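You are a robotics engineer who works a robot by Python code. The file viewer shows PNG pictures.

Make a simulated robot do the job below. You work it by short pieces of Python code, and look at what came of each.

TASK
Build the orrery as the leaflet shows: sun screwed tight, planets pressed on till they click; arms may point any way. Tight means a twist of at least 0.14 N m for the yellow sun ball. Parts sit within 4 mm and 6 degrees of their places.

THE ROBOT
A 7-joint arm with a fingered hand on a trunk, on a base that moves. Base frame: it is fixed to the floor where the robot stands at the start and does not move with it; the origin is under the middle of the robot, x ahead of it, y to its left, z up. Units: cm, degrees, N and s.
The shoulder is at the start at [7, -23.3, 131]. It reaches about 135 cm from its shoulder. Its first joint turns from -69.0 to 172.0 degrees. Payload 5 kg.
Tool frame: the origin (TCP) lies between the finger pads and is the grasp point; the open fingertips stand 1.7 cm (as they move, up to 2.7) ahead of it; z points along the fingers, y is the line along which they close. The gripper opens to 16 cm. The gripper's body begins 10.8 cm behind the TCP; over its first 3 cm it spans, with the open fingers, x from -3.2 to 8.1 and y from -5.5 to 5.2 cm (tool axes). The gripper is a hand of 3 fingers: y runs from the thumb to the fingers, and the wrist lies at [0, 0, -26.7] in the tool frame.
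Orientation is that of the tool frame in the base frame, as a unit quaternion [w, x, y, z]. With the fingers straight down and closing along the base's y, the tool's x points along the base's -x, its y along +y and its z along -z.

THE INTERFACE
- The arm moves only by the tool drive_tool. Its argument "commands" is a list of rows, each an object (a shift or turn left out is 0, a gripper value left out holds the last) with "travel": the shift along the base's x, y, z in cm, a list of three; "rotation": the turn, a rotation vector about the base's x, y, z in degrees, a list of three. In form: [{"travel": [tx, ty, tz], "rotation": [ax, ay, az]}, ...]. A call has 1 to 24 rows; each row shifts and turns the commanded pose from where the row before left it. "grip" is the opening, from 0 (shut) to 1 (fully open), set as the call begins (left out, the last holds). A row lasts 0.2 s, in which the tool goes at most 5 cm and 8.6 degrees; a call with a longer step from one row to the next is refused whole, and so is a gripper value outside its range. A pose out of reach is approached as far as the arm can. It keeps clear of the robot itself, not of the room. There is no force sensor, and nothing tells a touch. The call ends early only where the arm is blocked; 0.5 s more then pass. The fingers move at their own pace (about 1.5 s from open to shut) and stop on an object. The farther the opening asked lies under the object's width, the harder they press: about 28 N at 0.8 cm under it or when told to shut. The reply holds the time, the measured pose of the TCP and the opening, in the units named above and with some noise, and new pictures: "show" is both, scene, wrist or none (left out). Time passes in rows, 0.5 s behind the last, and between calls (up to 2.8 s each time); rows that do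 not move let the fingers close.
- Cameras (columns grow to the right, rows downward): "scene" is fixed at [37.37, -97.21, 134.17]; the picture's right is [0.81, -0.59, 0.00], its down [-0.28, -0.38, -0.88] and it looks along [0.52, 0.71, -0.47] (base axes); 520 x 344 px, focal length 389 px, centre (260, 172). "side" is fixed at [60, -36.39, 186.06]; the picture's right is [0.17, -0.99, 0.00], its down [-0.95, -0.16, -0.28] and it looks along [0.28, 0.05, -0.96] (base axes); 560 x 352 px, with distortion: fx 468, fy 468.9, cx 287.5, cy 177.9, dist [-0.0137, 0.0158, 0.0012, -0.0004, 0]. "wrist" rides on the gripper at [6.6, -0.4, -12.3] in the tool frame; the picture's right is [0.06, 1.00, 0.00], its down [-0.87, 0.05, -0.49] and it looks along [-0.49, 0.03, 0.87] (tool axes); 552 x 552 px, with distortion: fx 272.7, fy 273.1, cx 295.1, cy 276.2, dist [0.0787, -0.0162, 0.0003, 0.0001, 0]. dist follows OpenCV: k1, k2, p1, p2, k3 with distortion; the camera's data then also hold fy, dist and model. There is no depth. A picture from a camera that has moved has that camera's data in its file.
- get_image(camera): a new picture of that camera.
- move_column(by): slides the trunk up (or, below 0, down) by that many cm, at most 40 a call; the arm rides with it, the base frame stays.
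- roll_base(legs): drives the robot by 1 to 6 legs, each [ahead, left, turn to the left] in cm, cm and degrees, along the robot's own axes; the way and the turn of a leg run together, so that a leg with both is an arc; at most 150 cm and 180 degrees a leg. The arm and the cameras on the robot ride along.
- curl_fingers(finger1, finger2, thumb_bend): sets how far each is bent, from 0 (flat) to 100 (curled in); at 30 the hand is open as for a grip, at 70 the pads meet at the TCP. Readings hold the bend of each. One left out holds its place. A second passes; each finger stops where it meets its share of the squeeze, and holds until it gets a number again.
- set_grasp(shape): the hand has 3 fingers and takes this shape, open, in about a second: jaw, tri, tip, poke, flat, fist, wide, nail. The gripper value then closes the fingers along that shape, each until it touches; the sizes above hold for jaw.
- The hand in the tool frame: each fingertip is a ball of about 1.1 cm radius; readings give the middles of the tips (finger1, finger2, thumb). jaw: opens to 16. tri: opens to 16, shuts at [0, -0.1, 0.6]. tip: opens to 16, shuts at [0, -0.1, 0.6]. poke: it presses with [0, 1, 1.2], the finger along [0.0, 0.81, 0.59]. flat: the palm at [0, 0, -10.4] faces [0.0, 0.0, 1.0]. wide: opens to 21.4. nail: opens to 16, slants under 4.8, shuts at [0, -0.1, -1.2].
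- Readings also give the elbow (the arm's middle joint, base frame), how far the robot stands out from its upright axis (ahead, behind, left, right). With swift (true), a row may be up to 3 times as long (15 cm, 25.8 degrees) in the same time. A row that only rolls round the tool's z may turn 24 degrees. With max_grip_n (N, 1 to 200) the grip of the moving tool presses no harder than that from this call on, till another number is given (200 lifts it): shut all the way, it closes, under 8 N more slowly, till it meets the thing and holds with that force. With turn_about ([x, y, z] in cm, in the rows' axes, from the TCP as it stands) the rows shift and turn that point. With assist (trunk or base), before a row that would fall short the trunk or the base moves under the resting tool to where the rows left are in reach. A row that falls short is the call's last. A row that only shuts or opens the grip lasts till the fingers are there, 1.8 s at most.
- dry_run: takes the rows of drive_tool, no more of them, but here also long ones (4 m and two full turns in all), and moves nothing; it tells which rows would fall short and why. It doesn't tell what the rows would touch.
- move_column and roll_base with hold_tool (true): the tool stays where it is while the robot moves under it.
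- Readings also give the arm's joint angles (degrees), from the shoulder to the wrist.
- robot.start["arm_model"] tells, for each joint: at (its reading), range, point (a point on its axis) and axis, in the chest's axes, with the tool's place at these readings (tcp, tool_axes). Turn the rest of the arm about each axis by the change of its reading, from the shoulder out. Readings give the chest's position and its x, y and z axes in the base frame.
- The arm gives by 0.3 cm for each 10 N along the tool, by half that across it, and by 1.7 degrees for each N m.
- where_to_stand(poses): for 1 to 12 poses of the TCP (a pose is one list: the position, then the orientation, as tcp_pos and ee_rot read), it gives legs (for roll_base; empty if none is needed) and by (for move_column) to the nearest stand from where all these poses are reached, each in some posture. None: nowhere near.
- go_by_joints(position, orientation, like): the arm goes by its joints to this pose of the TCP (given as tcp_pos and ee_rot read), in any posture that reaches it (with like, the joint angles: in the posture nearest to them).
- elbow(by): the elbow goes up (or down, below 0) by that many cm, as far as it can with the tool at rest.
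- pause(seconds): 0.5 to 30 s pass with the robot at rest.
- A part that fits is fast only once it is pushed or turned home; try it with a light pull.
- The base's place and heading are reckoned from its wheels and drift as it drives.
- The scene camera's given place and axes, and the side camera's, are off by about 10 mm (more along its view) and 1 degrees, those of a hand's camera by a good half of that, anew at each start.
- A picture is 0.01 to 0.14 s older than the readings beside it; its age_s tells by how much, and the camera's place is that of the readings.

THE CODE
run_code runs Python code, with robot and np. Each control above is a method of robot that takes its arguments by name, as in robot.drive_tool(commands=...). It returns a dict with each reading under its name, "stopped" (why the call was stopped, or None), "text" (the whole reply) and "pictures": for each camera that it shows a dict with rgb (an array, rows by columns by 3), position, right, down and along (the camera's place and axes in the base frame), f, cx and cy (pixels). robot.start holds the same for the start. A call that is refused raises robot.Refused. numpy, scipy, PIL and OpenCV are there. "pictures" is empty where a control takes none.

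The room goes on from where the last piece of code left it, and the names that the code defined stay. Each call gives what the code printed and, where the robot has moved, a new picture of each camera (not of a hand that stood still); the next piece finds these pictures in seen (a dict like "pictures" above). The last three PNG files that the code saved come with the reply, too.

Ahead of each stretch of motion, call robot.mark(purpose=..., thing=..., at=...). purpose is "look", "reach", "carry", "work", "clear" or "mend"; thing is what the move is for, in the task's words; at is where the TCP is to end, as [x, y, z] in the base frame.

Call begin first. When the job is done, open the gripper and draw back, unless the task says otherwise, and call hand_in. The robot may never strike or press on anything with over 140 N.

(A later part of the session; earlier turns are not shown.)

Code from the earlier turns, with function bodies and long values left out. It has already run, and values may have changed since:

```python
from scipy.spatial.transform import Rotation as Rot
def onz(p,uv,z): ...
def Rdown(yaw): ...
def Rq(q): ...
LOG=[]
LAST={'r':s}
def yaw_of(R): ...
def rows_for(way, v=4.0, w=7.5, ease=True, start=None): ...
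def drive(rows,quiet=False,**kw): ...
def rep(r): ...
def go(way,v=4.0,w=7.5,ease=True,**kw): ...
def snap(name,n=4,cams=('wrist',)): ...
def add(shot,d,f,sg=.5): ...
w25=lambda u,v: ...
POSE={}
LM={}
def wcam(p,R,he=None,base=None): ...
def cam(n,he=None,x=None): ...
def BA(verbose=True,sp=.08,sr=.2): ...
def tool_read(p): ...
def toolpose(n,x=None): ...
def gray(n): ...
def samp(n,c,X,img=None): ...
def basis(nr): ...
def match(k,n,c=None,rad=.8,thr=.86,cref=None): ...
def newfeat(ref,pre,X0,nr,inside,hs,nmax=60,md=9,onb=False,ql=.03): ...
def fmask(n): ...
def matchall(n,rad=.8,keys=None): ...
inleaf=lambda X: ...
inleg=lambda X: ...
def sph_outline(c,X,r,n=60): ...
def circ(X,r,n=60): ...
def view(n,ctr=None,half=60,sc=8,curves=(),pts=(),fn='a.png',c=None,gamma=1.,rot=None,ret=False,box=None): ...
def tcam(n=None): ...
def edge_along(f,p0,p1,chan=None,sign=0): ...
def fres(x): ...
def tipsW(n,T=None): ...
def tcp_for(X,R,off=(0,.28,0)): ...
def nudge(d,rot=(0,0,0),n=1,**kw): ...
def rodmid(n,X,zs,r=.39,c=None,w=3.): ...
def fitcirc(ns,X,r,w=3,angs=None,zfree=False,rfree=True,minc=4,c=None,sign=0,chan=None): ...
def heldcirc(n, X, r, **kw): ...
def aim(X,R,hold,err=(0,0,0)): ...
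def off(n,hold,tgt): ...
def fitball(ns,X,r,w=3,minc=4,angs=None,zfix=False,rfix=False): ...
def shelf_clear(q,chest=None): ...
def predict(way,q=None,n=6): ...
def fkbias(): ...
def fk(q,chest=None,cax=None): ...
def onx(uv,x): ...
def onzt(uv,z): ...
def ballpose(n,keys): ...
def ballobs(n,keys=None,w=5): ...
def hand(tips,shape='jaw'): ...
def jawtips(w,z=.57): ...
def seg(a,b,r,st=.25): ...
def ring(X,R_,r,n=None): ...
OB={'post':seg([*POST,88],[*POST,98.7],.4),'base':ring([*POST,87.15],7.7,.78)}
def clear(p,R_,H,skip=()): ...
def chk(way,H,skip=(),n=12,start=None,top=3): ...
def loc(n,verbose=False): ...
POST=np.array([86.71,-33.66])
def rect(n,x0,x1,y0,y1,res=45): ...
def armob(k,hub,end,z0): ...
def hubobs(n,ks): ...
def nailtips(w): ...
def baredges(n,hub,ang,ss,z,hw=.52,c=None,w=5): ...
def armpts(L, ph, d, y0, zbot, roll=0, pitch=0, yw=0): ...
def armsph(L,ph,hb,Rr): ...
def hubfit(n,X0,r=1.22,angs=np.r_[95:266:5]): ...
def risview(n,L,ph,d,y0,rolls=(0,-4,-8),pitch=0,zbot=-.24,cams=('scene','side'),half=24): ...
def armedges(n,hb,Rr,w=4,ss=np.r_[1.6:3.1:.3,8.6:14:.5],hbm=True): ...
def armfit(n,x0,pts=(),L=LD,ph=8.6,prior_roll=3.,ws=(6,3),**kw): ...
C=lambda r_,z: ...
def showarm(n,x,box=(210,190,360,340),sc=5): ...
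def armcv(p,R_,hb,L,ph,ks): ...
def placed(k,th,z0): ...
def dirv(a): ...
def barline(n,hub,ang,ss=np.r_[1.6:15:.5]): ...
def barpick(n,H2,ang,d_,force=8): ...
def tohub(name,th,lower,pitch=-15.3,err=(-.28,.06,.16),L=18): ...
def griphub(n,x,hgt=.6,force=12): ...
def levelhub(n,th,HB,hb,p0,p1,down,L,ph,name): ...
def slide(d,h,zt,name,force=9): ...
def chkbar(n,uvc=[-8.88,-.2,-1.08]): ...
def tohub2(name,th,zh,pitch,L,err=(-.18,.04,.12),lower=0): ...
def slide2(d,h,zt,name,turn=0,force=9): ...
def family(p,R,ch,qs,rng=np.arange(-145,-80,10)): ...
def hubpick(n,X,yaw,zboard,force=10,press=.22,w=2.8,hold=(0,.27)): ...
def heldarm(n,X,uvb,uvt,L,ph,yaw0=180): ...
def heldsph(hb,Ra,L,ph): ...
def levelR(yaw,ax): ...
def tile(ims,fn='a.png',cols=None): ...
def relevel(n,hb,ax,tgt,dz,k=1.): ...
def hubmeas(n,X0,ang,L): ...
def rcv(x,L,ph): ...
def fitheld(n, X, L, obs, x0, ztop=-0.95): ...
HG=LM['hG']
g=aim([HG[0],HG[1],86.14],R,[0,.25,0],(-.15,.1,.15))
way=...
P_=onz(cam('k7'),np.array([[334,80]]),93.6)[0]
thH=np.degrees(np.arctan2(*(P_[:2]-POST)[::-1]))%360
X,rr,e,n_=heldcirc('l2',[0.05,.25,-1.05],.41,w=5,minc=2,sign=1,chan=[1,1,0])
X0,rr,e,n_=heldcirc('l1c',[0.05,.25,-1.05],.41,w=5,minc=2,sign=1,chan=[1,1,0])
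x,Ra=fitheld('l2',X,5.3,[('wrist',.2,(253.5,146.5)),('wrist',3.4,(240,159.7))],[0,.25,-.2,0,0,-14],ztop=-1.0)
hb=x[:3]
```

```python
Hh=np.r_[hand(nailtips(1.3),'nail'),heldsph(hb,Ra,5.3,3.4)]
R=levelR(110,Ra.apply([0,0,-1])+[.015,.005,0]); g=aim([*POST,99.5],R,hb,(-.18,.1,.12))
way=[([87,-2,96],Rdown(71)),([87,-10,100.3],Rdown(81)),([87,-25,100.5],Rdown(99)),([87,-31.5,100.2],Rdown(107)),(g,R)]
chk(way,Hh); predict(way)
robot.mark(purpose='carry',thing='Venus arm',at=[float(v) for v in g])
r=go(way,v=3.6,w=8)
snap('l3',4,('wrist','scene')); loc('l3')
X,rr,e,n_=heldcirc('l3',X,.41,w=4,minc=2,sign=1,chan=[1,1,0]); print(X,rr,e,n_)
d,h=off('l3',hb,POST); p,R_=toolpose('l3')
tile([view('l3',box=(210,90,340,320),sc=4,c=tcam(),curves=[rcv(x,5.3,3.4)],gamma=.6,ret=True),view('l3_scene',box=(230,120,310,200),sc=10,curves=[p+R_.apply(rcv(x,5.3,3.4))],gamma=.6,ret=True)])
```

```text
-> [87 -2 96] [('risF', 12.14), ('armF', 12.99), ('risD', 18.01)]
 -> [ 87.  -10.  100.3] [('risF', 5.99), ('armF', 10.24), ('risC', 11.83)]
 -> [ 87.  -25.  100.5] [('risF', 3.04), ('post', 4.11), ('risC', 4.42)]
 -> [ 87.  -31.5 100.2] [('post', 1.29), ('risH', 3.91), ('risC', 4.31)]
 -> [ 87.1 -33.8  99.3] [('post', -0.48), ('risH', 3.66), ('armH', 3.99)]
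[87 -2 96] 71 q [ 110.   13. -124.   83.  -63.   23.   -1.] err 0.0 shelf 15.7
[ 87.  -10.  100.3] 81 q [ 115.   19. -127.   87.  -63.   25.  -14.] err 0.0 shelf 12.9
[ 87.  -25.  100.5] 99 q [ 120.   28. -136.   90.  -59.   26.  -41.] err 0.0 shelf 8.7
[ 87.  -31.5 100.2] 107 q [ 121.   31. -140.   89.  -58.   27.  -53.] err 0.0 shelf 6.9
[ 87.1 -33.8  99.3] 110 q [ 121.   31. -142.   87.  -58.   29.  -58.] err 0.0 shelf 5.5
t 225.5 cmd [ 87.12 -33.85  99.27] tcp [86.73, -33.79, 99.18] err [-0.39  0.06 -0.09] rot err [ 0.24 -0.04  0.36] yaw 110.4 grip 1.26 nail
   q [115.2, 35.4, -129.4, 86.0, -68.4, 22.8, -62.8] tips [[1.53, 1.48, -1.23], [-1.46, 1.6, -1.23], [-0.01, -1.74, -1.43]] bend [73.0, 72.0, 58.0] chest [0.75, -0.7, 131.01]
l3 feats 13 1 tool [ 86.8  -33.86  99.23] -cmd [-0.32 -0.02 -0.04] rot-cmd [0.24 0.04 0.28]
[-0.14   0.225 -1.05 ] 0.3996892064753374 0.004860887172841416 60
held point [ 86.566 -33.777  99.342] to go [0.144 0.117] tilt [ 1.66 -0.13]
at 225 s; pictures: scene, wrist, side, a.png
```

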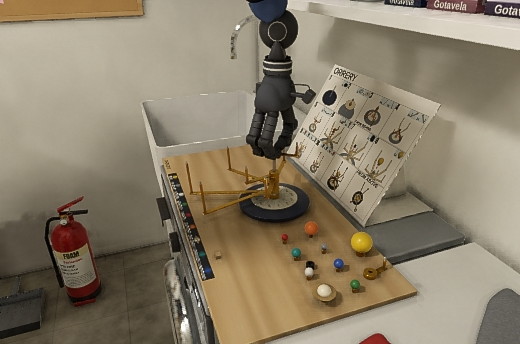

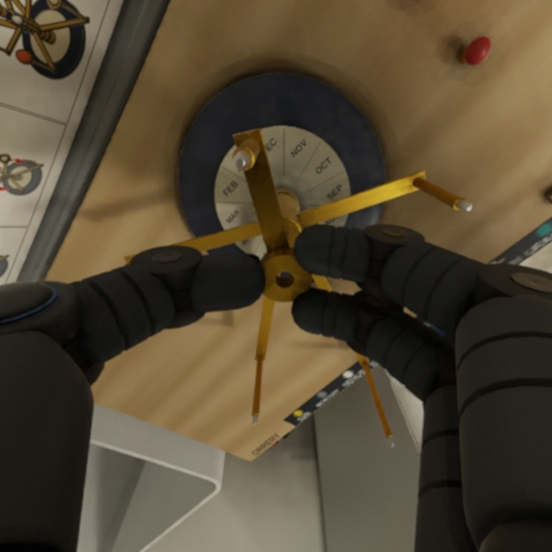

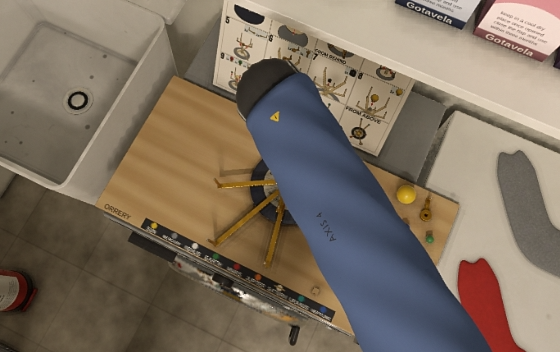

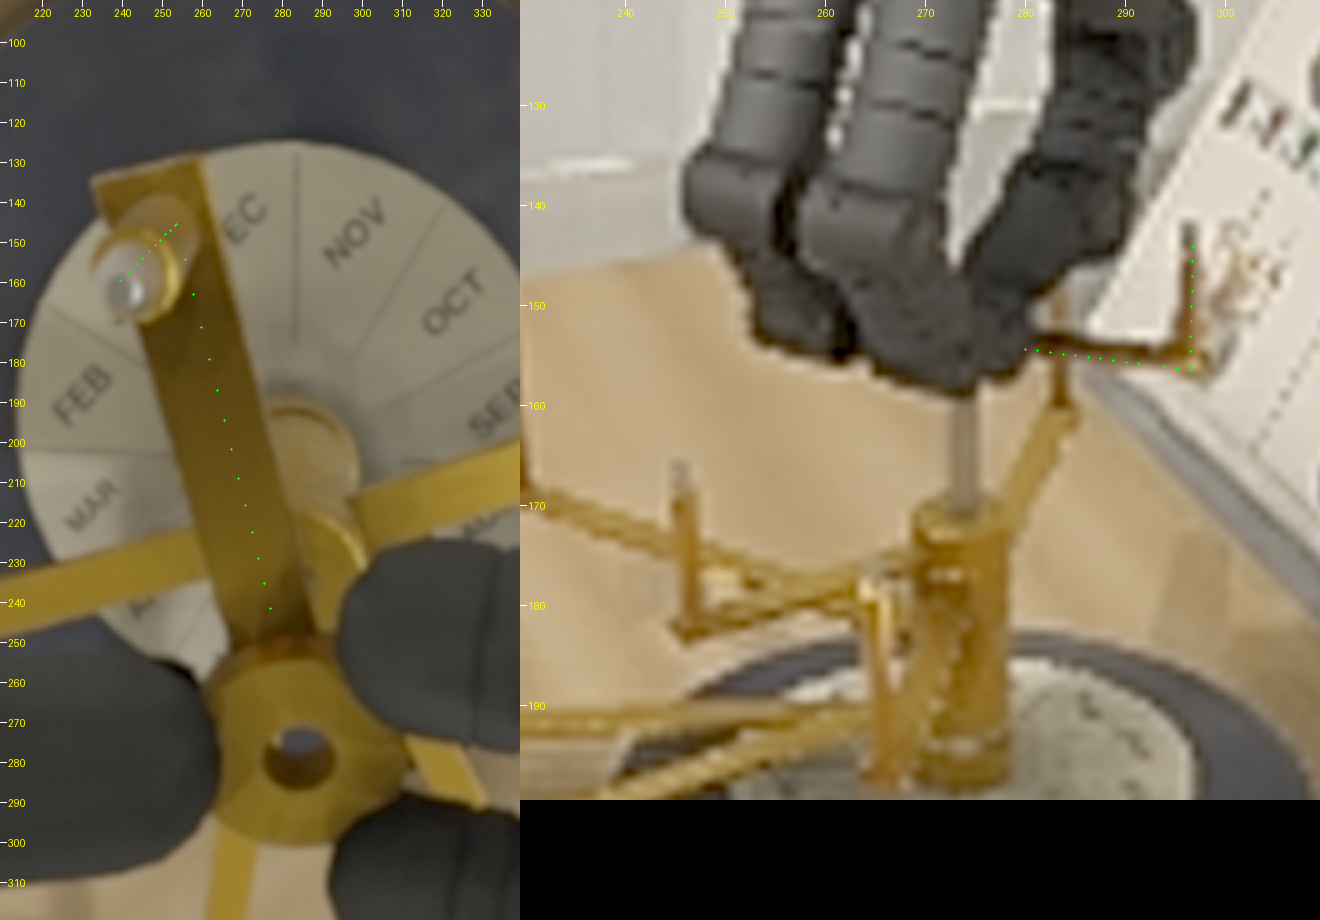

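```python
for n in ('j3','k3','i3','l3'):
    o=fitcirc([n],[*POST,88.0],5.35,w=8,minc=15,sign=-1,angs=np.arange(0,360,3)); print(n,o)
print(LM['dial'])
x,Ra=fitheld('l3',X,5.3,[('wrist',.2,(249.5,148)),('wrist',3.4,(240.3,162.5))],x,ztop=-1.05)
hb=x[:3]; d,h=off('l3',hb,POST)
view('l3',box=(160,60,400,300),sc=4,curves=[circ(o[0],o[1],60),circ([*POST,89.5],1.21,30),circ([*POST,94.55],1.21,30)],gamma=.6)
```

```text
j3 (array([ 86.798, -33.633,  88.   ]), np.float64(5.54855274063049), np.float64(0.0044187215926076995), 70)
k3 (array([ 86.813, -33.664,  88.   ]), np.float64(5.5522492256238465), np.float64(0.008567261939602666), 69)
i3 (array([ 86.767, -33.611,  88.   ]), np.float64(5.54701706658027), np.float64(0.004323730833170281), 85)
l3 (array([ 86.775, -33.61 ,  88.   ]), np.float64(5.545482318344753), np.float64(0.0071177065624854485), 80)
[ 64.358 -56.432  87.726]
[ -0.16   0.17  -0.12   3.27   2.66 -15.23] res [ 0.   0.2  0.8  0.8  0.  -0.7 -0.1  0. ] axis world [-0.044  0.002  0.999]
held point [ 86.59  -33.767  99.358] to go [0.12  0.107] tilt [ 1.66 -0.13]
at 225 s; pictures: a.png
```

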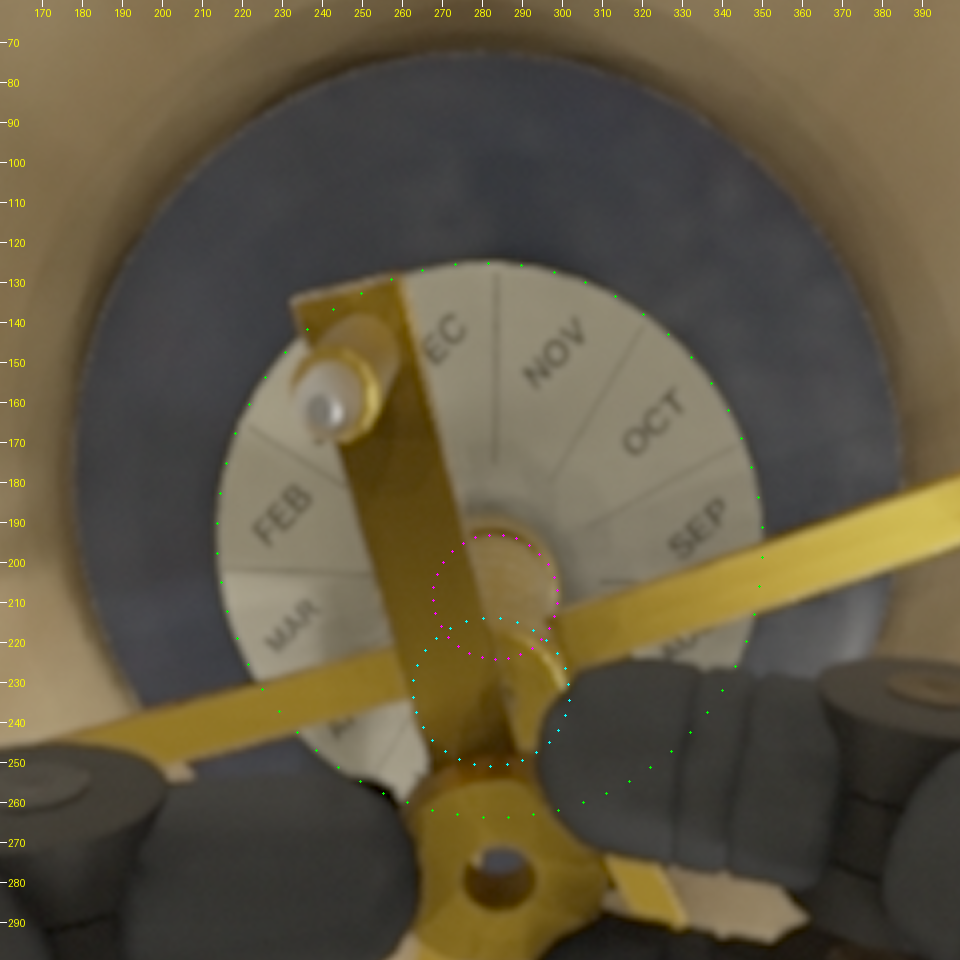

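```python
robot.mark(purpose='work',thing='Venus arm',at=[87.1,-33.8,94.3])
w1=relevel('l3',hb,Ra.apply([0,0,-1]),POST,-.1,k=.7)
r=drive(rows_for([w1],w=3.5,ease=False)+[{'travel':[0,0,-z]} for z in (.55,.5)])
snap('l4',4,('wrist','scene')); loc('l4')
X,rr,e,n_=heldcirc('l4',X,.41,w=3,minc=2,sign=1,chan=[1,1,0]); print(X,rr,e,n_)
d,h=off('l4',hb,POST); p,R_=toolpose('l4')
tile([view('l4',box=(245,235,325,305),sc=10,curves=[circ([*POST,99],.17,12),p+R_.apply(circ(X,.41,20))],gamma=.6,ret=True),view('l4',box=(210,90,340,320),sc=3,c=tcam(),curves=[rcv(x,5.3,3.4)],gamma=.6,ret=True)])
```

```text
t 226.4 cmd [ 87.24 -33.74  98.11] tcp [87.0, -33.66, 98.07] err [-0.24  0.08 -0.04] rot err [0.04 0.22 0.36] yaw 110.3 grip 1.27 nail
   q [113.9, 34.1, -129.7, 83.6, -69.0, 24.5, -64.0] tips [[1.53, 1.48, -1.23], [-1.46, 1.6, -1.23], [-0.01, -1.74, -1.43]] bend [73.0, 72.0, 58.0] chest [0.71, -0.7, 131.01]
l4 feats 10 1 tool [ 87.11 -33.72  98.15] -cmd [-0.13  0.02  0.04] rot-cmd [0.14 0.2  0.28]
[-0.135  0.218 -1.05 ] 0.4006413583999914 0.00590187375038409 60
held point [ 86.901 -33.629  98.283] to go [-0.191 -0.031] tilt [ 3.6  -0.11]
at 226 s; pictures: scene, wrist, side, a.png
```

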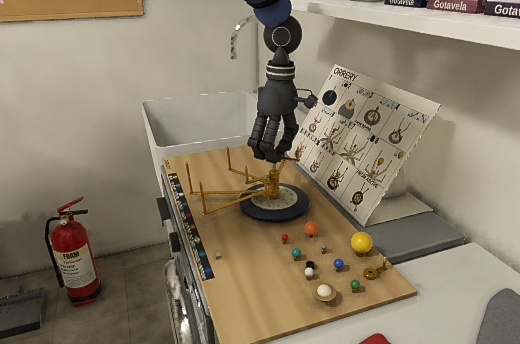

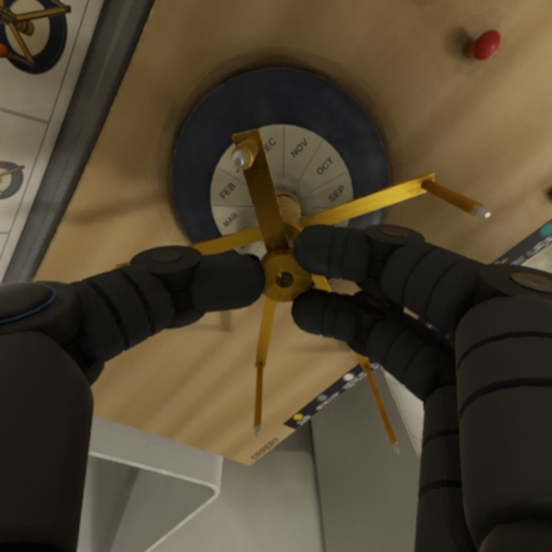

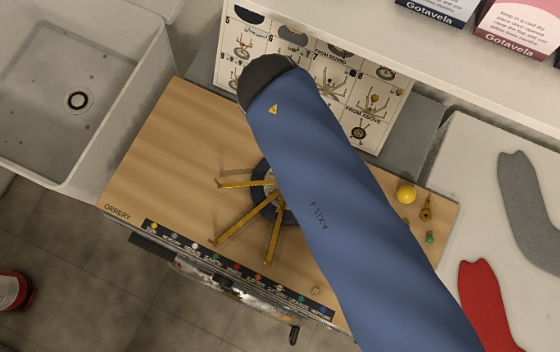

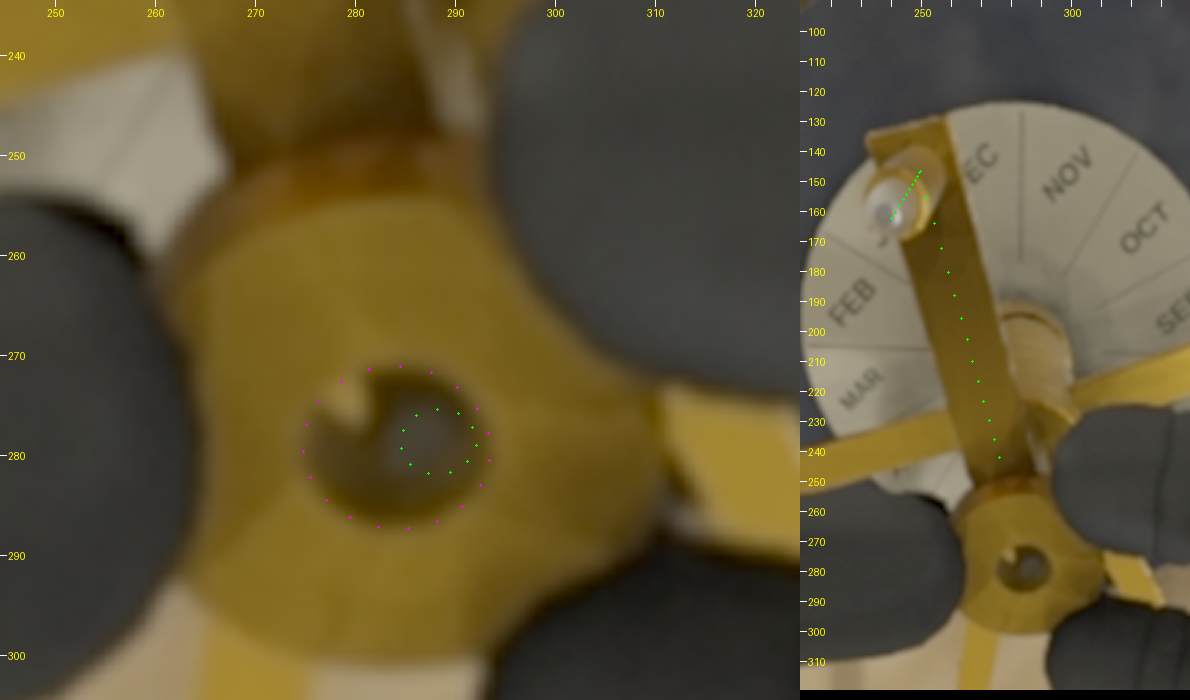

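```python
r=drive([{'travel':[-.12,-.02,-.1]},{'travel':[0,0,-.25]},{'travel':[0,0,-.35]},{'travel':[0,0,-.45]}])
snap('l5',4,('wrist','scene')); loc('l5')
d,h=off('l5',hb,POST); p,R_=toolpose('l5')
tile([view('l5',box=(245,235,325,305),sc=10,c=tcam(),curves=[circ(X,.41,20),circ(X,1.21,40)],gamma=.5,ret=True),view('l5',box=(210,90,340,320),sc=3,c=tcam(),curves=[rcv(x,5.3,3.4)],gamma=.6,ret=True)])
```

```text
t 227.6 cmd [ 87.12 -33.76  96.96] tcp [87.05, -33.52, 96.9] err [-0.07  0.24 -0.06] rot err [0.11 0.31 0.29] yaw 110.3 grip 1.3 nail
   q [113.1, 34.2, -129.6, 83.7, -68.5, 23.8, -63.7] tips [[1.53, 1.48, -1.23], [-1.51, 1.53, -1.33], [-0.01, -1.74, -1.43]] bend [73.0, 72.0, 58.0] chest [0.71, -0.68, 131.01]
l5 feats 10 1 tool [ 86.94 -33.66  96.92] -cmd [-0.18  0.1  -0.04] rot-cmd [0.18 0.24 0.22]
held point [ 86.738 -33.564  97.058] to go [-0.028 -0.096] tilt [ 3.65 -0.15]
at 228 s; pictures: scene, wrist, side, a.png
```

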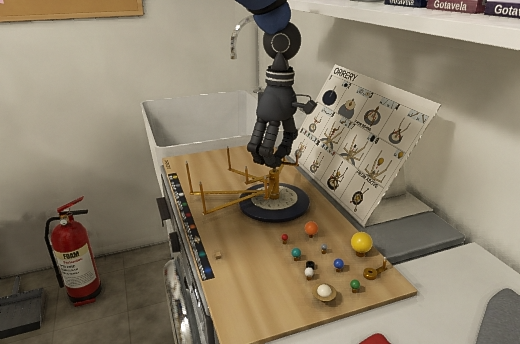

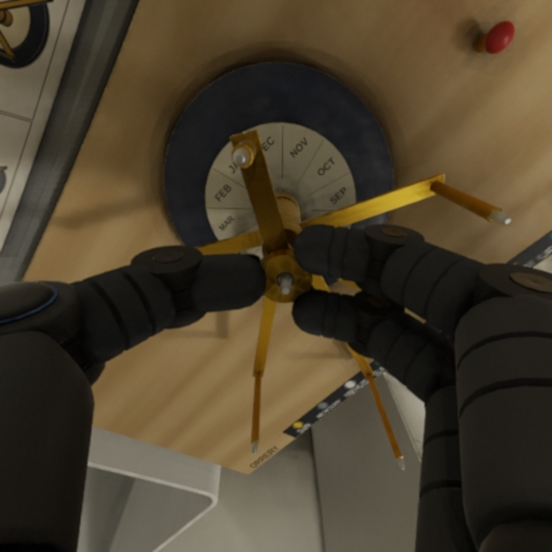

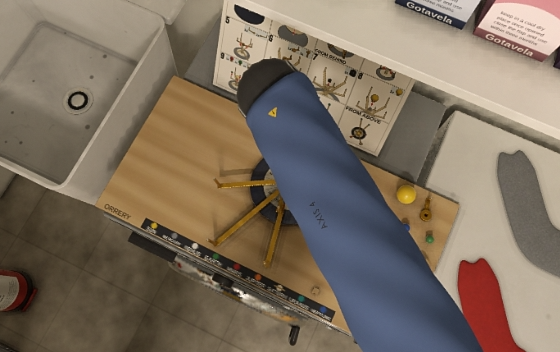

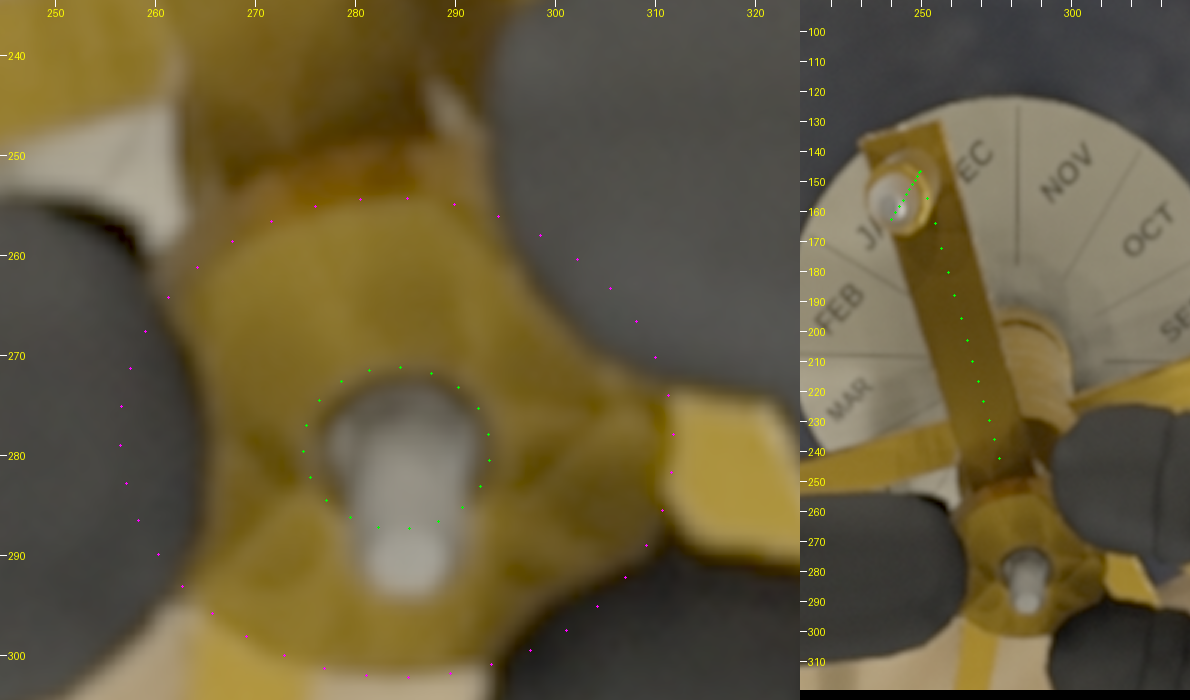

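```python
d,h=slide2(d*.5,h,94.3,'l6',turn=0,force=9)
robot.mark(purpose='clear',thing='Venus arm',at=[86.9,-33.7,100.5])
tile([view('l6',box=(210,190,360,340),sc=5,gamma=.5,ret=True),view('l6_scene',box=(230,140,320,215),sc=10,gamma=.6,curves=[circ([*POST,z],1.21,24) for z in (89.5,95.4)],ret=True)])
HB_=LM['hB']
for yaw in (174,178,182,186,190,194):
    R=Rdown(yaw); g=aim([HB_[0],HB_[1],86.14],R,[.1,.25,0])
    print(yaw,[sorted([(round(float(v),2),k) for k,v in clear(g+[0,0,dz],R,hand(nailtips(w_),'nail'),skip=('armB',)).items()])[:3] for w_,dz in ((2.8,0),(2.8,2))])
```

```text
t 229.3 cmd [ 87.11 -33.81  94.2 ] tcp [86.92, -33.64, 94.26] err [-0.19  0.17  0.06] rot err [ 0.   -0.04  0.2 ] yaw 110.2 grip 0.99 nail
   q [110.1, 34.8, -127.5, 83.1, -68.7, 21.4, -64.2] tips [[1.46, 1.15, -1.4], [-1.53, 1.42, -1.25], [-0.01, -1.53, -1.58]] bend [74.0, 73.0, 87.0] chest [0.61, -0.38, 130.99]
l6 feats 10 0 tool [ 87.07 -33.62  94.46] -cmd [-0.04  0.19  0.26] rot-cmd [0.11 0.   0.25]
held point [ 86.862 -33.527  94.593] to go [-0.152 -0.133] tilt [ 3.41 -0.09]
174 [[(-0.75, 'sun'), (1.55, 'risB'), (1.84, 'ear')], [(-0.35, 'sun'), (1.6, 'risB'), (2.02, 'ear')]]
178 [[(-0.36, 'sun'), (1.37, 'risB'), (1.63, 'nep')], [(-0.03, 'sun'), (1.43, 'risB'), (2.08, 'nep')]]
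182 [[(0.03, 'sun'), (1.19, 'risB'), (1.3, 'nep')], [(0.29, 'sun'), (1.26, 'risB'), (1.84, 'nep')]]
186 [[(0.42, 'sun'), (0.97, 'nep'), (1.02, 'risB')], [(0.6, 'sun'), (1.09, 'risB'), (1.61, 'nep')]]
190 [[(0.63, 'nep'), (0.8, 'sun'), (0.84, 'risB')], [(0.91, 'risB'), (0.91, 'sun'), (1.36, 'nep')]]
194 [[(0.27, 'nep'), (0.66, 'risB'), (1.18, 'sun')], [(0.74, 'risB'), (1.13, 'nep'), (1.21, 'sun')]]
at 232 s; pictures: scene, wrist, side, a.png
```

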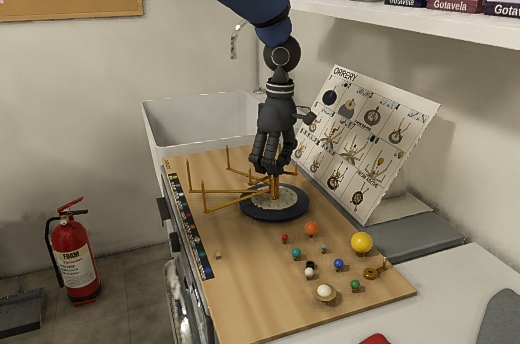

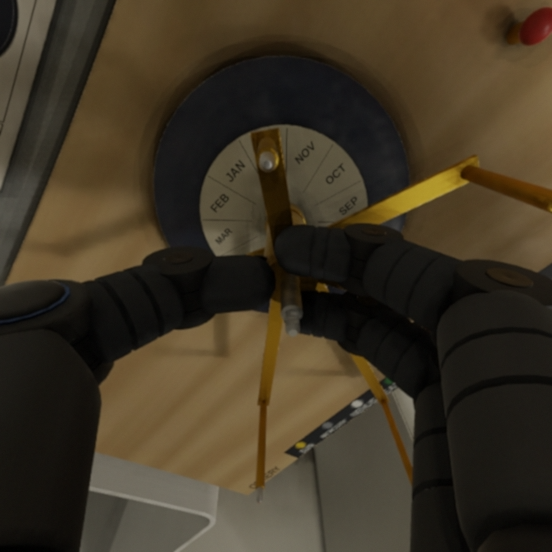

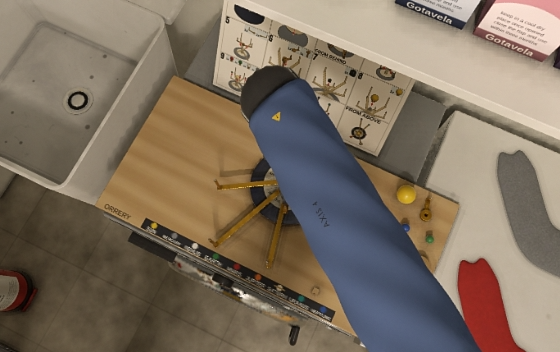

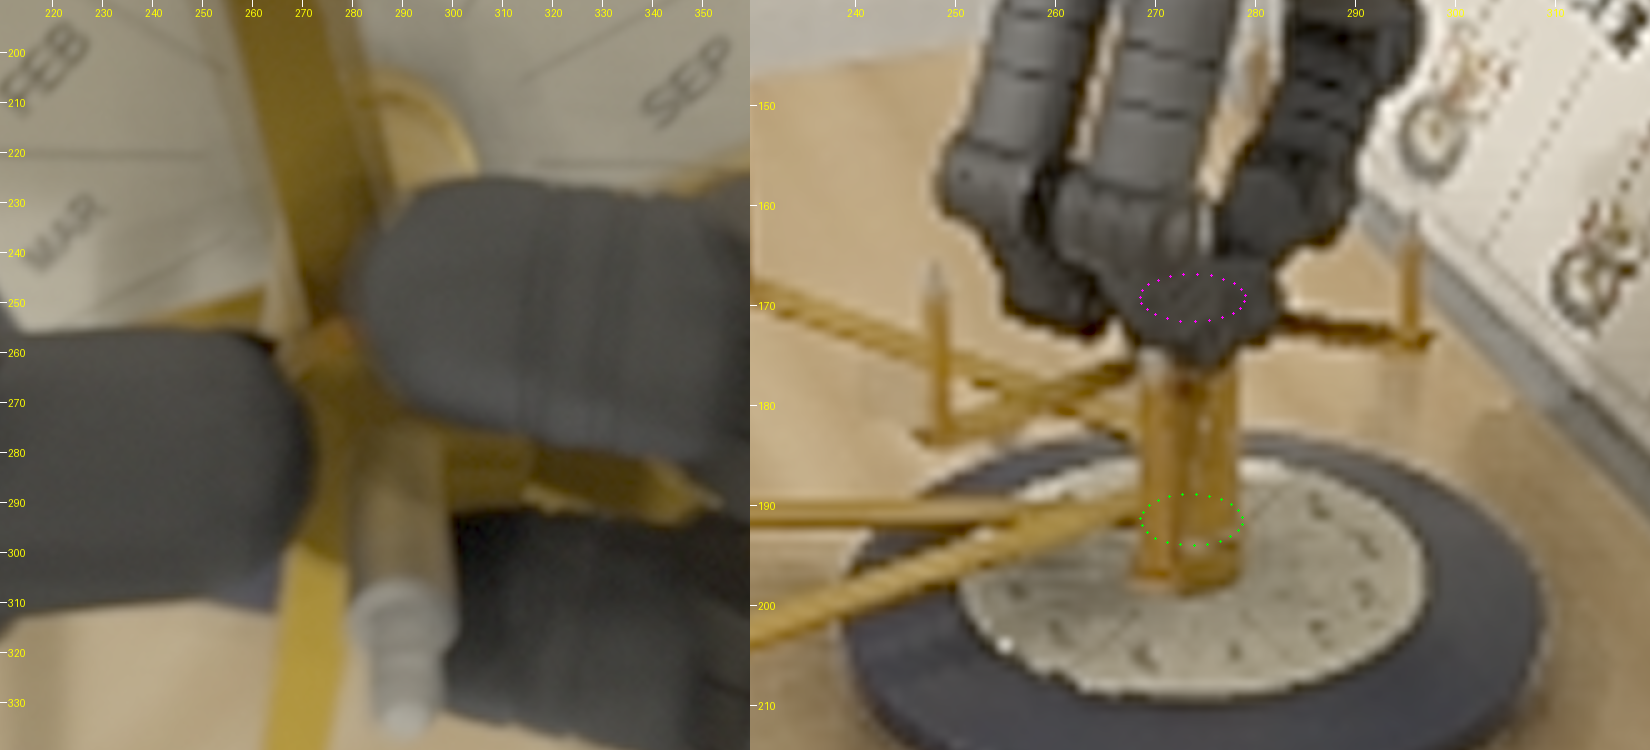

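```python
placed('G',298,94.55); placed('E',229,92.94); placed('H',168,93.8)
R=Rdown(188); g=aim([HB_[0],HB_[1],86.14],R,[.05,.25,0],(-.15,.1,.15)); print(g)
way=[([86.9,-33.7,100.5],Rdown(112)),([85,-41,101],Rdown(130)),([83,-52,98],Rdown(160)),([83.5,-61,93.5],Rdown(182)),([g[0],g[1],91.3],R),([g[0],g[1],89.6],R)]
H=hand(nailtips(2.8),'nail')
chk(way,H,skip=('armA','armD','armF','armC','armE','armH','armG')); predict(way+[(g,R)])
```

```text
[ 85.476 -63.81   85.99 ]
 -> [ 86.9 -33.7 100.5] [('post', 0.87), ('risH', 1.13), ('risE', 1.8)]
 -> [ 85 -41 101] [('post', 2.26), ('risE', 3.13), ('risG', 3.2)]
 -> [ 83 -52  98] [('risE', 3.38), ('risG', 3.58), ('post', 5.06)]
 -> [ 83.5 -61.   93.5] [('sun', 4.4), ('nep', 4.9), ('ear', 5.29)]
 -> [ 85.5 -63.8  91.3] [('sun', 2.15), ('risB', 2.97), ('nep', 3.79)]
 -> [ 85.5 -63.8  89.6] [('sun', 1.16), ('risB', 1.64), ('nep', 2.54)]
[ 86.9 -33.7 100.5] 112 q [ 115.   37. -127.   87.  -70.   21.  -65.] err 0.0 shelf 6.1
[ 85 -41 101] 130 q [ 118.   42. -132.   88.  -69.   21.  -87.] err 0.0 shelf 6.1
[ 83 -52  98] 160 q [ 121.   47. -141.   86.  -64.   22. -125.] err 0.0 shelf 5.5
[ 83.5 -61.   93.5] -178 q [ 119.   48. -147.   79.  -59.   25. -154.] err 0.0 shelf 4.0
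[ 85.5 -63.8  91.3] -172 q [ 115.   46. -147.   72.  -57.   27. -163.] err 0.0 shelf 1.6
[ 85.5 -63.8  89.6] -172 q [ 113.   46. -147.   72.  -56.   27. -162.] err 0.0 shelf 1.6
[ 85.5 -63.8  86. ] -172 q [ 110.   46. -146.   71.  -54.   26. -162.] err 0.0 shelf 2.3
at 232 s; pictures: none, as the robot has not moved
```

```python
ch=np.array(LAST['r']['chest position']); qs=np.array([105,50,-125,72,-66,15,-160.])
for P_ in ([85.5,-63.8,86],[85.5,-63.8,89.6],[85.5,-63.8,91.3],[83.5,-61,93.5]):
    print(P_); family(np.array(P_),Rdown(188),ch,qs,rng=(-140,-130,-120,-110))
for c_,r_ in LOG:
    if c_['p'][1]<-45: print(c_['p'].round(0),round(yaw_of(c_['R'])),r_['joint angles'])
```

```text
[85.5, -63.8, 86]
   [ 108.   48. -140.   70.  -59.   23. -165.] err 0.0 shelf 3.6 elbow z 140.2 P4 u,z 97.6 121.3
   [ 103.   50. -130.   69.  -65.   18. -169.] err 0.0 shelf 3.0 elbow z 137.4 P4 u,z 98.2 121.6
   [  99.   52. -120.   67.  -71.   14. -172.] err 0.03 shelf 2.5 elbow z 134.6 P4 u,z 98.7 121.8
   [  94.   54. -110.   69.  -75.    8. -172.] err 1.37 shelf 2.7 elbow z 132.2 P4 u,z 98.1 122.0
[85.5, -63.8, 89.6]
   [ 111.   48. -140.   71.  -61.   24. -165.] err 0.0 shelf 1.5 elbow z 142.0 P4 u,z 97.5 124.9
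   [ 106.   51. -130.   69.  -68.   19. -169.] err 0.0 shelf 0.9 elbow z 139.2 P4 u,z 98.2 125.2
   [ 102.   53. -120.   68.  -73.   14. -172.] err 0.15 shelf 0.4 elbow z 136.4 P4 u,z 98.6 125.4
   [  97.   55. -110.   69.  -77.    8. -172.] err 1.37 shelf 0.8 elbow z 133.9 P4 u,z 98.1 125.6
[85.5, -63.8, 91.3]
   [ 112.   48. -140.   71.  -63.   24. -166.] err 0.0 shelf 1.1 elbow z 142.9 P4 u,z 97.5 126.6
   [ 108.   51. -130.   70.  -69.   19. -170.] err 0.0 shelf 0.4 elbow z 140.0 P4 u,z 98.1 126.9
   [ 103.   53. -120.   69.  -74.   14. -172.] err 0.23 shelf 0.0 elbow z 137.2 P4 u,z 98.5 127.1
   [  98.   55. -110.   70.  -79.    9. -172.] err 1.39 shelf 0.5 elbow z 134.6 P4 u,z 98.0 127.3
[83.5, -61, 93.5]
   [ 116.   50. -140.   78.  -64.   22. -162.] err 0.0 shelf 3.6 elbow z 144.8 P4 u,z 94.9 128.9
   [ 111.   53. -130.   76.  -70.   18. -165.] err 0.0 shelf 3.1 elbow z 141.6 P4 u,z 95.4 129.2
   [ 106.   55. -120.   75.  -76.   13. -168.] err 0.0 shelf 2.5 elbow z 138.6 P4 u,z 96.0 129.4
   [ 100.   56. -110.   74.  -81.    9. -170.] err 0.0 shelf 2.1 elbow z 135.8 P4 u,z 96.4 129.5
[ 64. -54.  99.] -15 [130.3, 67.0, -136.6, 111.1, -76.9, 9.8, 53.9]
[ 64. -57.  88.] -15 [116.5, 69.3, -132.3, 107.9, -71.1, 2.7, 50.6]
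[ 64. -57.  88.] -15 [114.8, 69.8, -130.1, 107.4, -71.9, 2.4, 49.9]
[ 64. -57.  88.] -15 [114.8, 69.6, -130.2, 107.3, -71.8, 2.3, 50.0]
[ 64. -57.  88.] -15 [114.3, 70.1, -129.2, 107.4, -72.3, 2.2, 49.7]
[ 64. -57.  88.] -15 [114.2, 70.1, -129.2, 107.3, -72.3, 2.3, 49.7]
[ 64. -57.  90.] -15 [115.3, 70.4, -128.5, 107.7, -73.9, 2.7, 49.8]
[ 88. -49.  92.] 0 [108.6, 44.2, -128.5, 78.7, -67.5, 17.2, 33.7]
[ 89. -49.  87.] -20 [102.5, 43.4, -124.5, 74.6, -67.4, 15.1, 51.4]
[ 89. -49.  86.] -20 [102.8, 43.2, -125.9, 74.9, -66.1, 15.4, 51.9]
[ 89. -49.  86.] -20 [102.8, 43.2, -125.9, 74.8, -66.1, 15.4, 51.9]
[ 89. -49.  87.] -20 [103.4, 43.4, -125.7, 75.1, -66.9, 15.6, 51.8]
[ 90. -48.  87.] -20 [102.9, 42.1, -125.4, 73.5, -67.0, 16.1, 51.6]
[ 90. -48.  86.] -20 [102.0, 42.1, -125.2, 73.3, -66.4, 15.7, 51.7]
[ 90. -48.  86.] -20 [102.0, 42.1, -125.2, 73.2, -66.3, 15.7, 51.6]
[ 90. -48.  87.] -20 [102.9, 42.3, -124.9, 73.6, -67.4, 15.9, 51.5]
[ 74. -49.  90.] 76 [112.3, 56.4, -128.8, 100.0, -68.3, 8.2, -34.6]
[ 74. -49.  86.] 75 [106.7, 56.9, -125.5, 98.8, -67.5, 5.4, -34.9]
[ 74. -49.  86.] 75 [106.7, 56.9, -125.5, 98.7, -67.4, 5.5, -35.0]
[ 74. -49.  89.] 75 [108.5, 57.5, -124.6, 99.6, -69.8, 6.3, -34.8]
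at 232 s; pictures: none, as the robot has not moved
```

```python
def Rt(yaw,a=0,b=0): return Rdown(yaw)*Rot.from_euler('y',a,degrees=True)*Rot.from_euler('x',b,degrees=True)
way=[([86.9,-33.7,100.5],Rdown(112)),([85,-41,101],Rt(130,2)),([83,-52,98],Rt(160,5)),([83.5,-61,93.5],Rt(182,7)),([g[0],g[1],91.3],Rt(187,7)),([g[0],g[1],89.4],Rt(187,5))]
chk(way,H,skip=('armA','armD','armF','armC','armE','armH','armG'))
for P_,R1 in way[-3:]: family(np.array(P_),R1,ch,qs,rng=(-135,-120))
robot.mark(purpose='clear',thing='Venus arm',at=[86.9,-33.7,100.5])
r=drive([{'travel':[0,0,.2]},{'travel':[0,0,0]},{'travel':[0,0,0]}],grip=2.8/16,quiet=True)
robot.mark(purpose='reach',thing='Mercury arm',at=[float(g[0]),float(g[1]),86.0])
r=go(way,v=3.3,w=8)
snap('m1',4,('wrist','scene','side')); loc('m1')
print(shelf_clear(np.array(r['joint angles']),np.array(r['chest position'])))
XB,aB=hubmeas('m1',HB_,-5.9,3.7)
view('m1_scene',box=(170,130,320,230),sc=8,gamma=.7,fn='b.png',curves=[circ([*POST,95.4],1.21,24)])
```

```text
-> [ 86.9 -33.7 100.5] [('post', 0.87), ('risH', 1.13), ('risE', 1.8)]
 -> [ 85 -41 101] [('post', 2.26), ('risE', 3.09), ('risG', 3.21)]
 -> [ 83 -52  98] [('risE', 3.31), ('risG', 3.59), ('post', 5.0)]
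 -> [ 83.5 -61.   93.5] [('sun', 4.5), ('nep', 4.86), ('ear', 5.07)]
 -> [ 85.5 -63.8  91.3] [('sun', 2.24), ('risB', 3.21), ('nep', 3.71)]
 -> [ 85.5 -63.8  89.4] [('sun', 1.14), ('risB', 1.69), ('nep', 2.34)]
   [ 116.   56. -135.   84.  -62.   14. -155.] err 0.0 shelf 6.8 elbow z 143.0 P4 u,z 91.6 129.0
   [ 107.   59. -120.   82.  -70.    8. -159.] err 0.0 shelf 6.3 elbow z 138.4 P4 u,z 92.2 129.2
   [ 112.   55. -135.   77.  -60.   16. -164.] err 0.0 shelf 4.3 elbow z 141.5 P4 u,z 94.2 126.7
   [ 104.   58. -120.   76.  -68.   10. -168.] err 0.0 shelf 3.6 elbow z 137.2 P4 u,z 94.9 126.9
   [ 110.   53. -135.   75.  -60.   17. -164.] err 0.0 shelf 3.7 elbow z 140.7 P4 u,z 95.3 124.9
   [ 103.   56. -120.   73.  -68.   11. -169.] err 0.0 shelf 2.9 elbow z 136.4 P4 u,z 96.0 125.2
t 237.0 cmd [ 85.48 -63.81  89.4 ] tcp [85.35, -63.56, 89.48] err [-0.13  0.25  0.08] rot err [0.25 0.08 0.24] yaw -172.8 grip 2.65 nail
   q [107.5, 54.8, -128.3, 75.2, -64.1, 14.2, -165.9] tips [[1.52, 2.45, -1.18], [-1.49, 2.52, -1.19], [-0.04, -2.69, -1.29]] bend [68.0, 68.0, 53.0] chest [0.59, -0.72, 131.13]
m1 feats 0 3 tool [ 85.36 -63.63  89.6 ] -cmd [-0.12  0.18  0.2 ] rot-cmd [0.16 0.01 0.18]
3.298020990478123
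[ 85.35  -64.067  87.16 ] 0.39567691618689477 0.004292756975241813 60
(array([ 85.311, -64.078,  87.007]), np.float64(1.1438193141404236), np.float64(0.005578916506325027), 60)
(array([ 85.352, -64.049,  87.16 ]), np.float64(-5.35661418594054), 5, np.float64(0.9834366228839859))
hub in tool [-0.274  0.437  2.422]
at 237 s; pictures: scene, wrist, side, a.png, b.png
```

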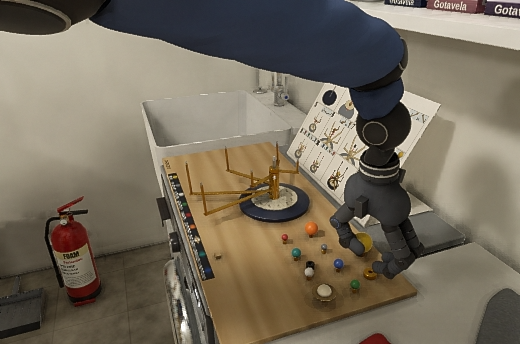

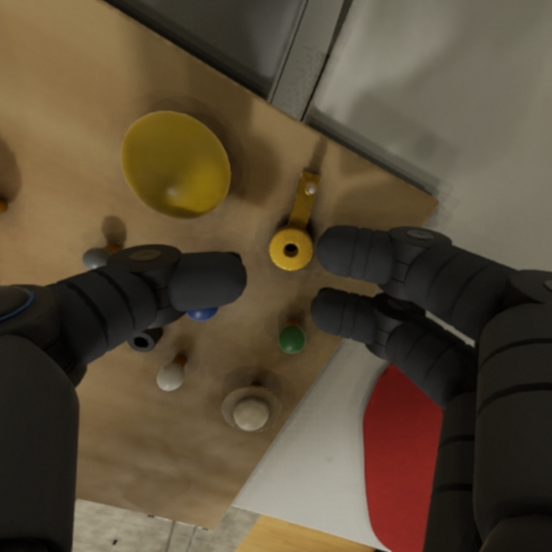

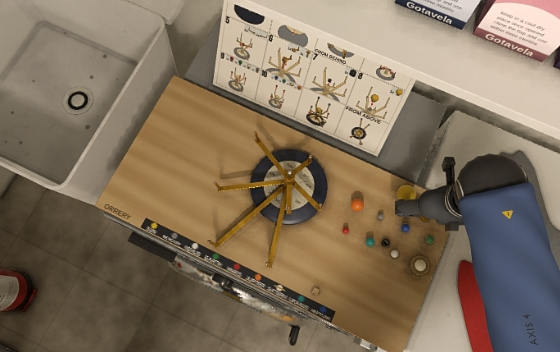

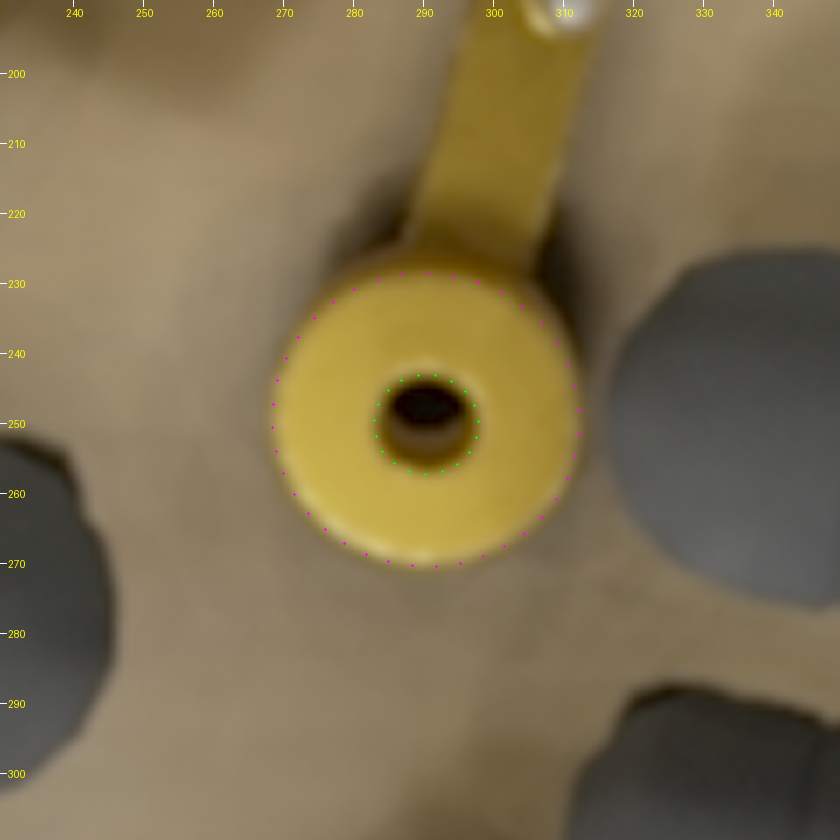

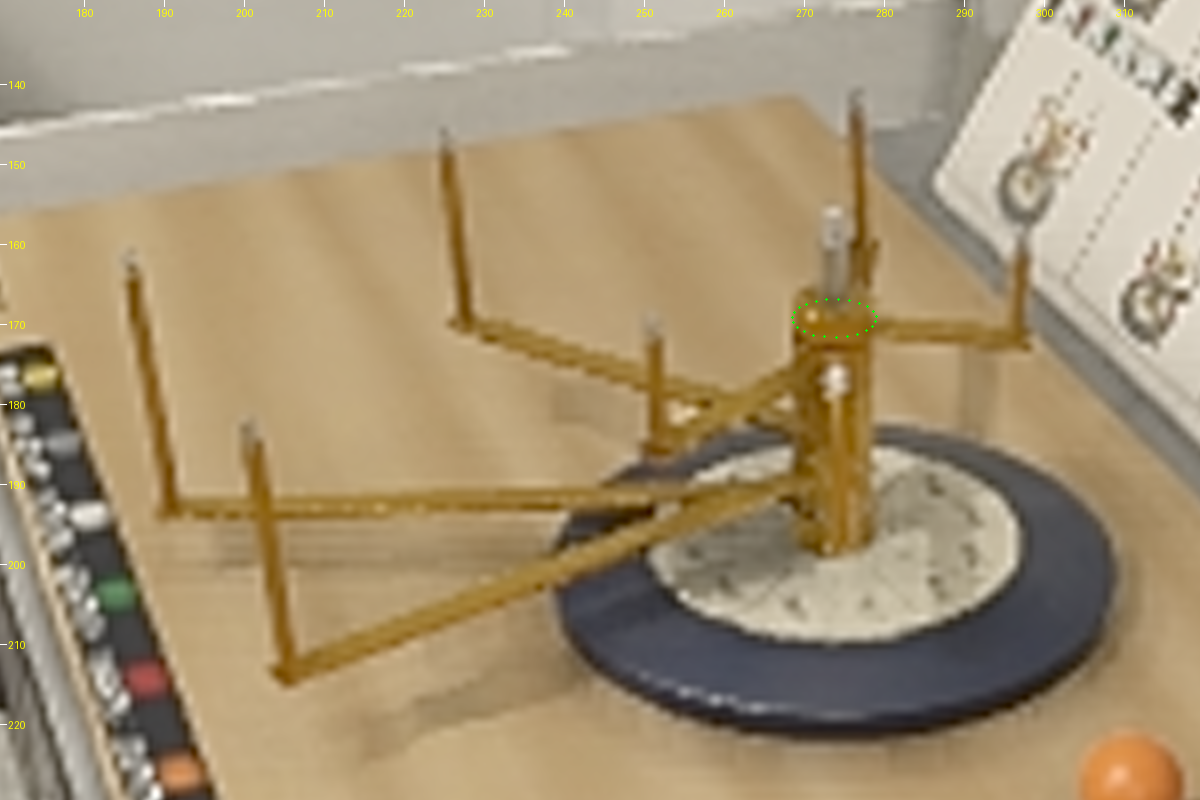

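```python
Rr=Rdown(187.5); gg=aim([85.33,-64.07,86.1],Rr,[.03,.25,0]); chk([(gg+[0,0,.9],Rr),(gg,Rr)],H,skip=('armB',),start=toolpose('m1'))
hubpick('m1',[85.33,-64.07],187.5,86.28,force=8,hold=(.03,.25))
robot.mark(purpose='carry',thing='Mercury arm',at=[86.7,-33.7,99.7])
r=drive([{'travel':[0,0,z]} for z in (.4,.7,.8,.5)])
snap('m2',4,('wrist','scene'))
X,rr,e,n_=heldcirc('m2',[0.0,.25,-1.05],.41,w=5,minc=2,sign=1,chan=[1,1,0]); print(X,rr,e,n_)
X0,rr,e,n_=heldcirc('m1c',[0.0,.25,-1.05],.41,w=5,minc=2,sign=1,chan=[1,1,0]); print(X0,rr,e,n_)
tile([view(n,box=(220,150,350,320),sc=4.5,gamma=.6,ret=True) for n in('m1d','m1c','m2')])
```

```text
-> [ 85.3 -63.8  87. ] [('sun', 0.57), ('nep', 1.01), ('risB', 1.01)]
 -> [ 85.3 -63.8  86.1] [('sun', 0.56), ('nep', 0.81), ('risB', 1.03)]
t 238.7 cmd [ 85.39 -64.    85.65] tcp [85.26, -63.92, 86.04] err [-0.13  0.08  0.39] rot err [-0.01  0.11  0.3 ] yaw -172.2 grip 2.82 nail
   q [103.7, 50.5, -129.6, 68.9, -65.6, 17.9, -168.4] tips [[1.47, 2.4, -1.23], [-1.49, 2.52, -1.19], [-0.02, -2.55, -1.39]] bend [69.0, 68.0, 53.0] chest [0.5, -0.56, 131.08]
t 240.5 cmd [ 85.39 -64.    85.65] tcp [85.3, -63.96, 86.0] err [-0.09  0.04  0.35] rot err [-0.01  0.11  0.3 ] yaw -172.2 grip 1.4 nail
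   q [103.7, 50.5, -129.6, 68.9, -65.6, 17.9, -168.4] tips [[1.53, 1.73, -1.25], [-1.5, 1.51, -1.29], [0.05, -1.88, -1.42]] bend [72.0, 73.0, 57.0] chest [0.53, -0.58, 131.06]
[ 85.357 -63.823  86.101] [ 85.386 -63.856  86.063]
t 241.7 cmd [ 85.39 -64.    88.05] tcp [85.08, -63.96, 87.96] err [-0.31  0.04 -0.09] rot err [0.1  0.24 0.3 ] yaw -172.2 grip 1.18 nail
   q [105.5, 50.9, -129.5, 69.7, -67.3, 18.1, -168.7] tips [[1.5, 1.58, -1.23], [-1.49, 1.49, -1.23], [0.05, -1.83, -1.3]] bend [72.0, 73.0, 57.0] chest [0.59, -0.69, 130.98]
[ 0.02   0.131 -1.05 ] 0.40821632605569824 0.003059379835025078 60
[-0.034  0.128 -1.05 ] 0.40353984789047126 0.005525737417243215 60
at 242 s; pictures: scene, wrist, side, a.png
```

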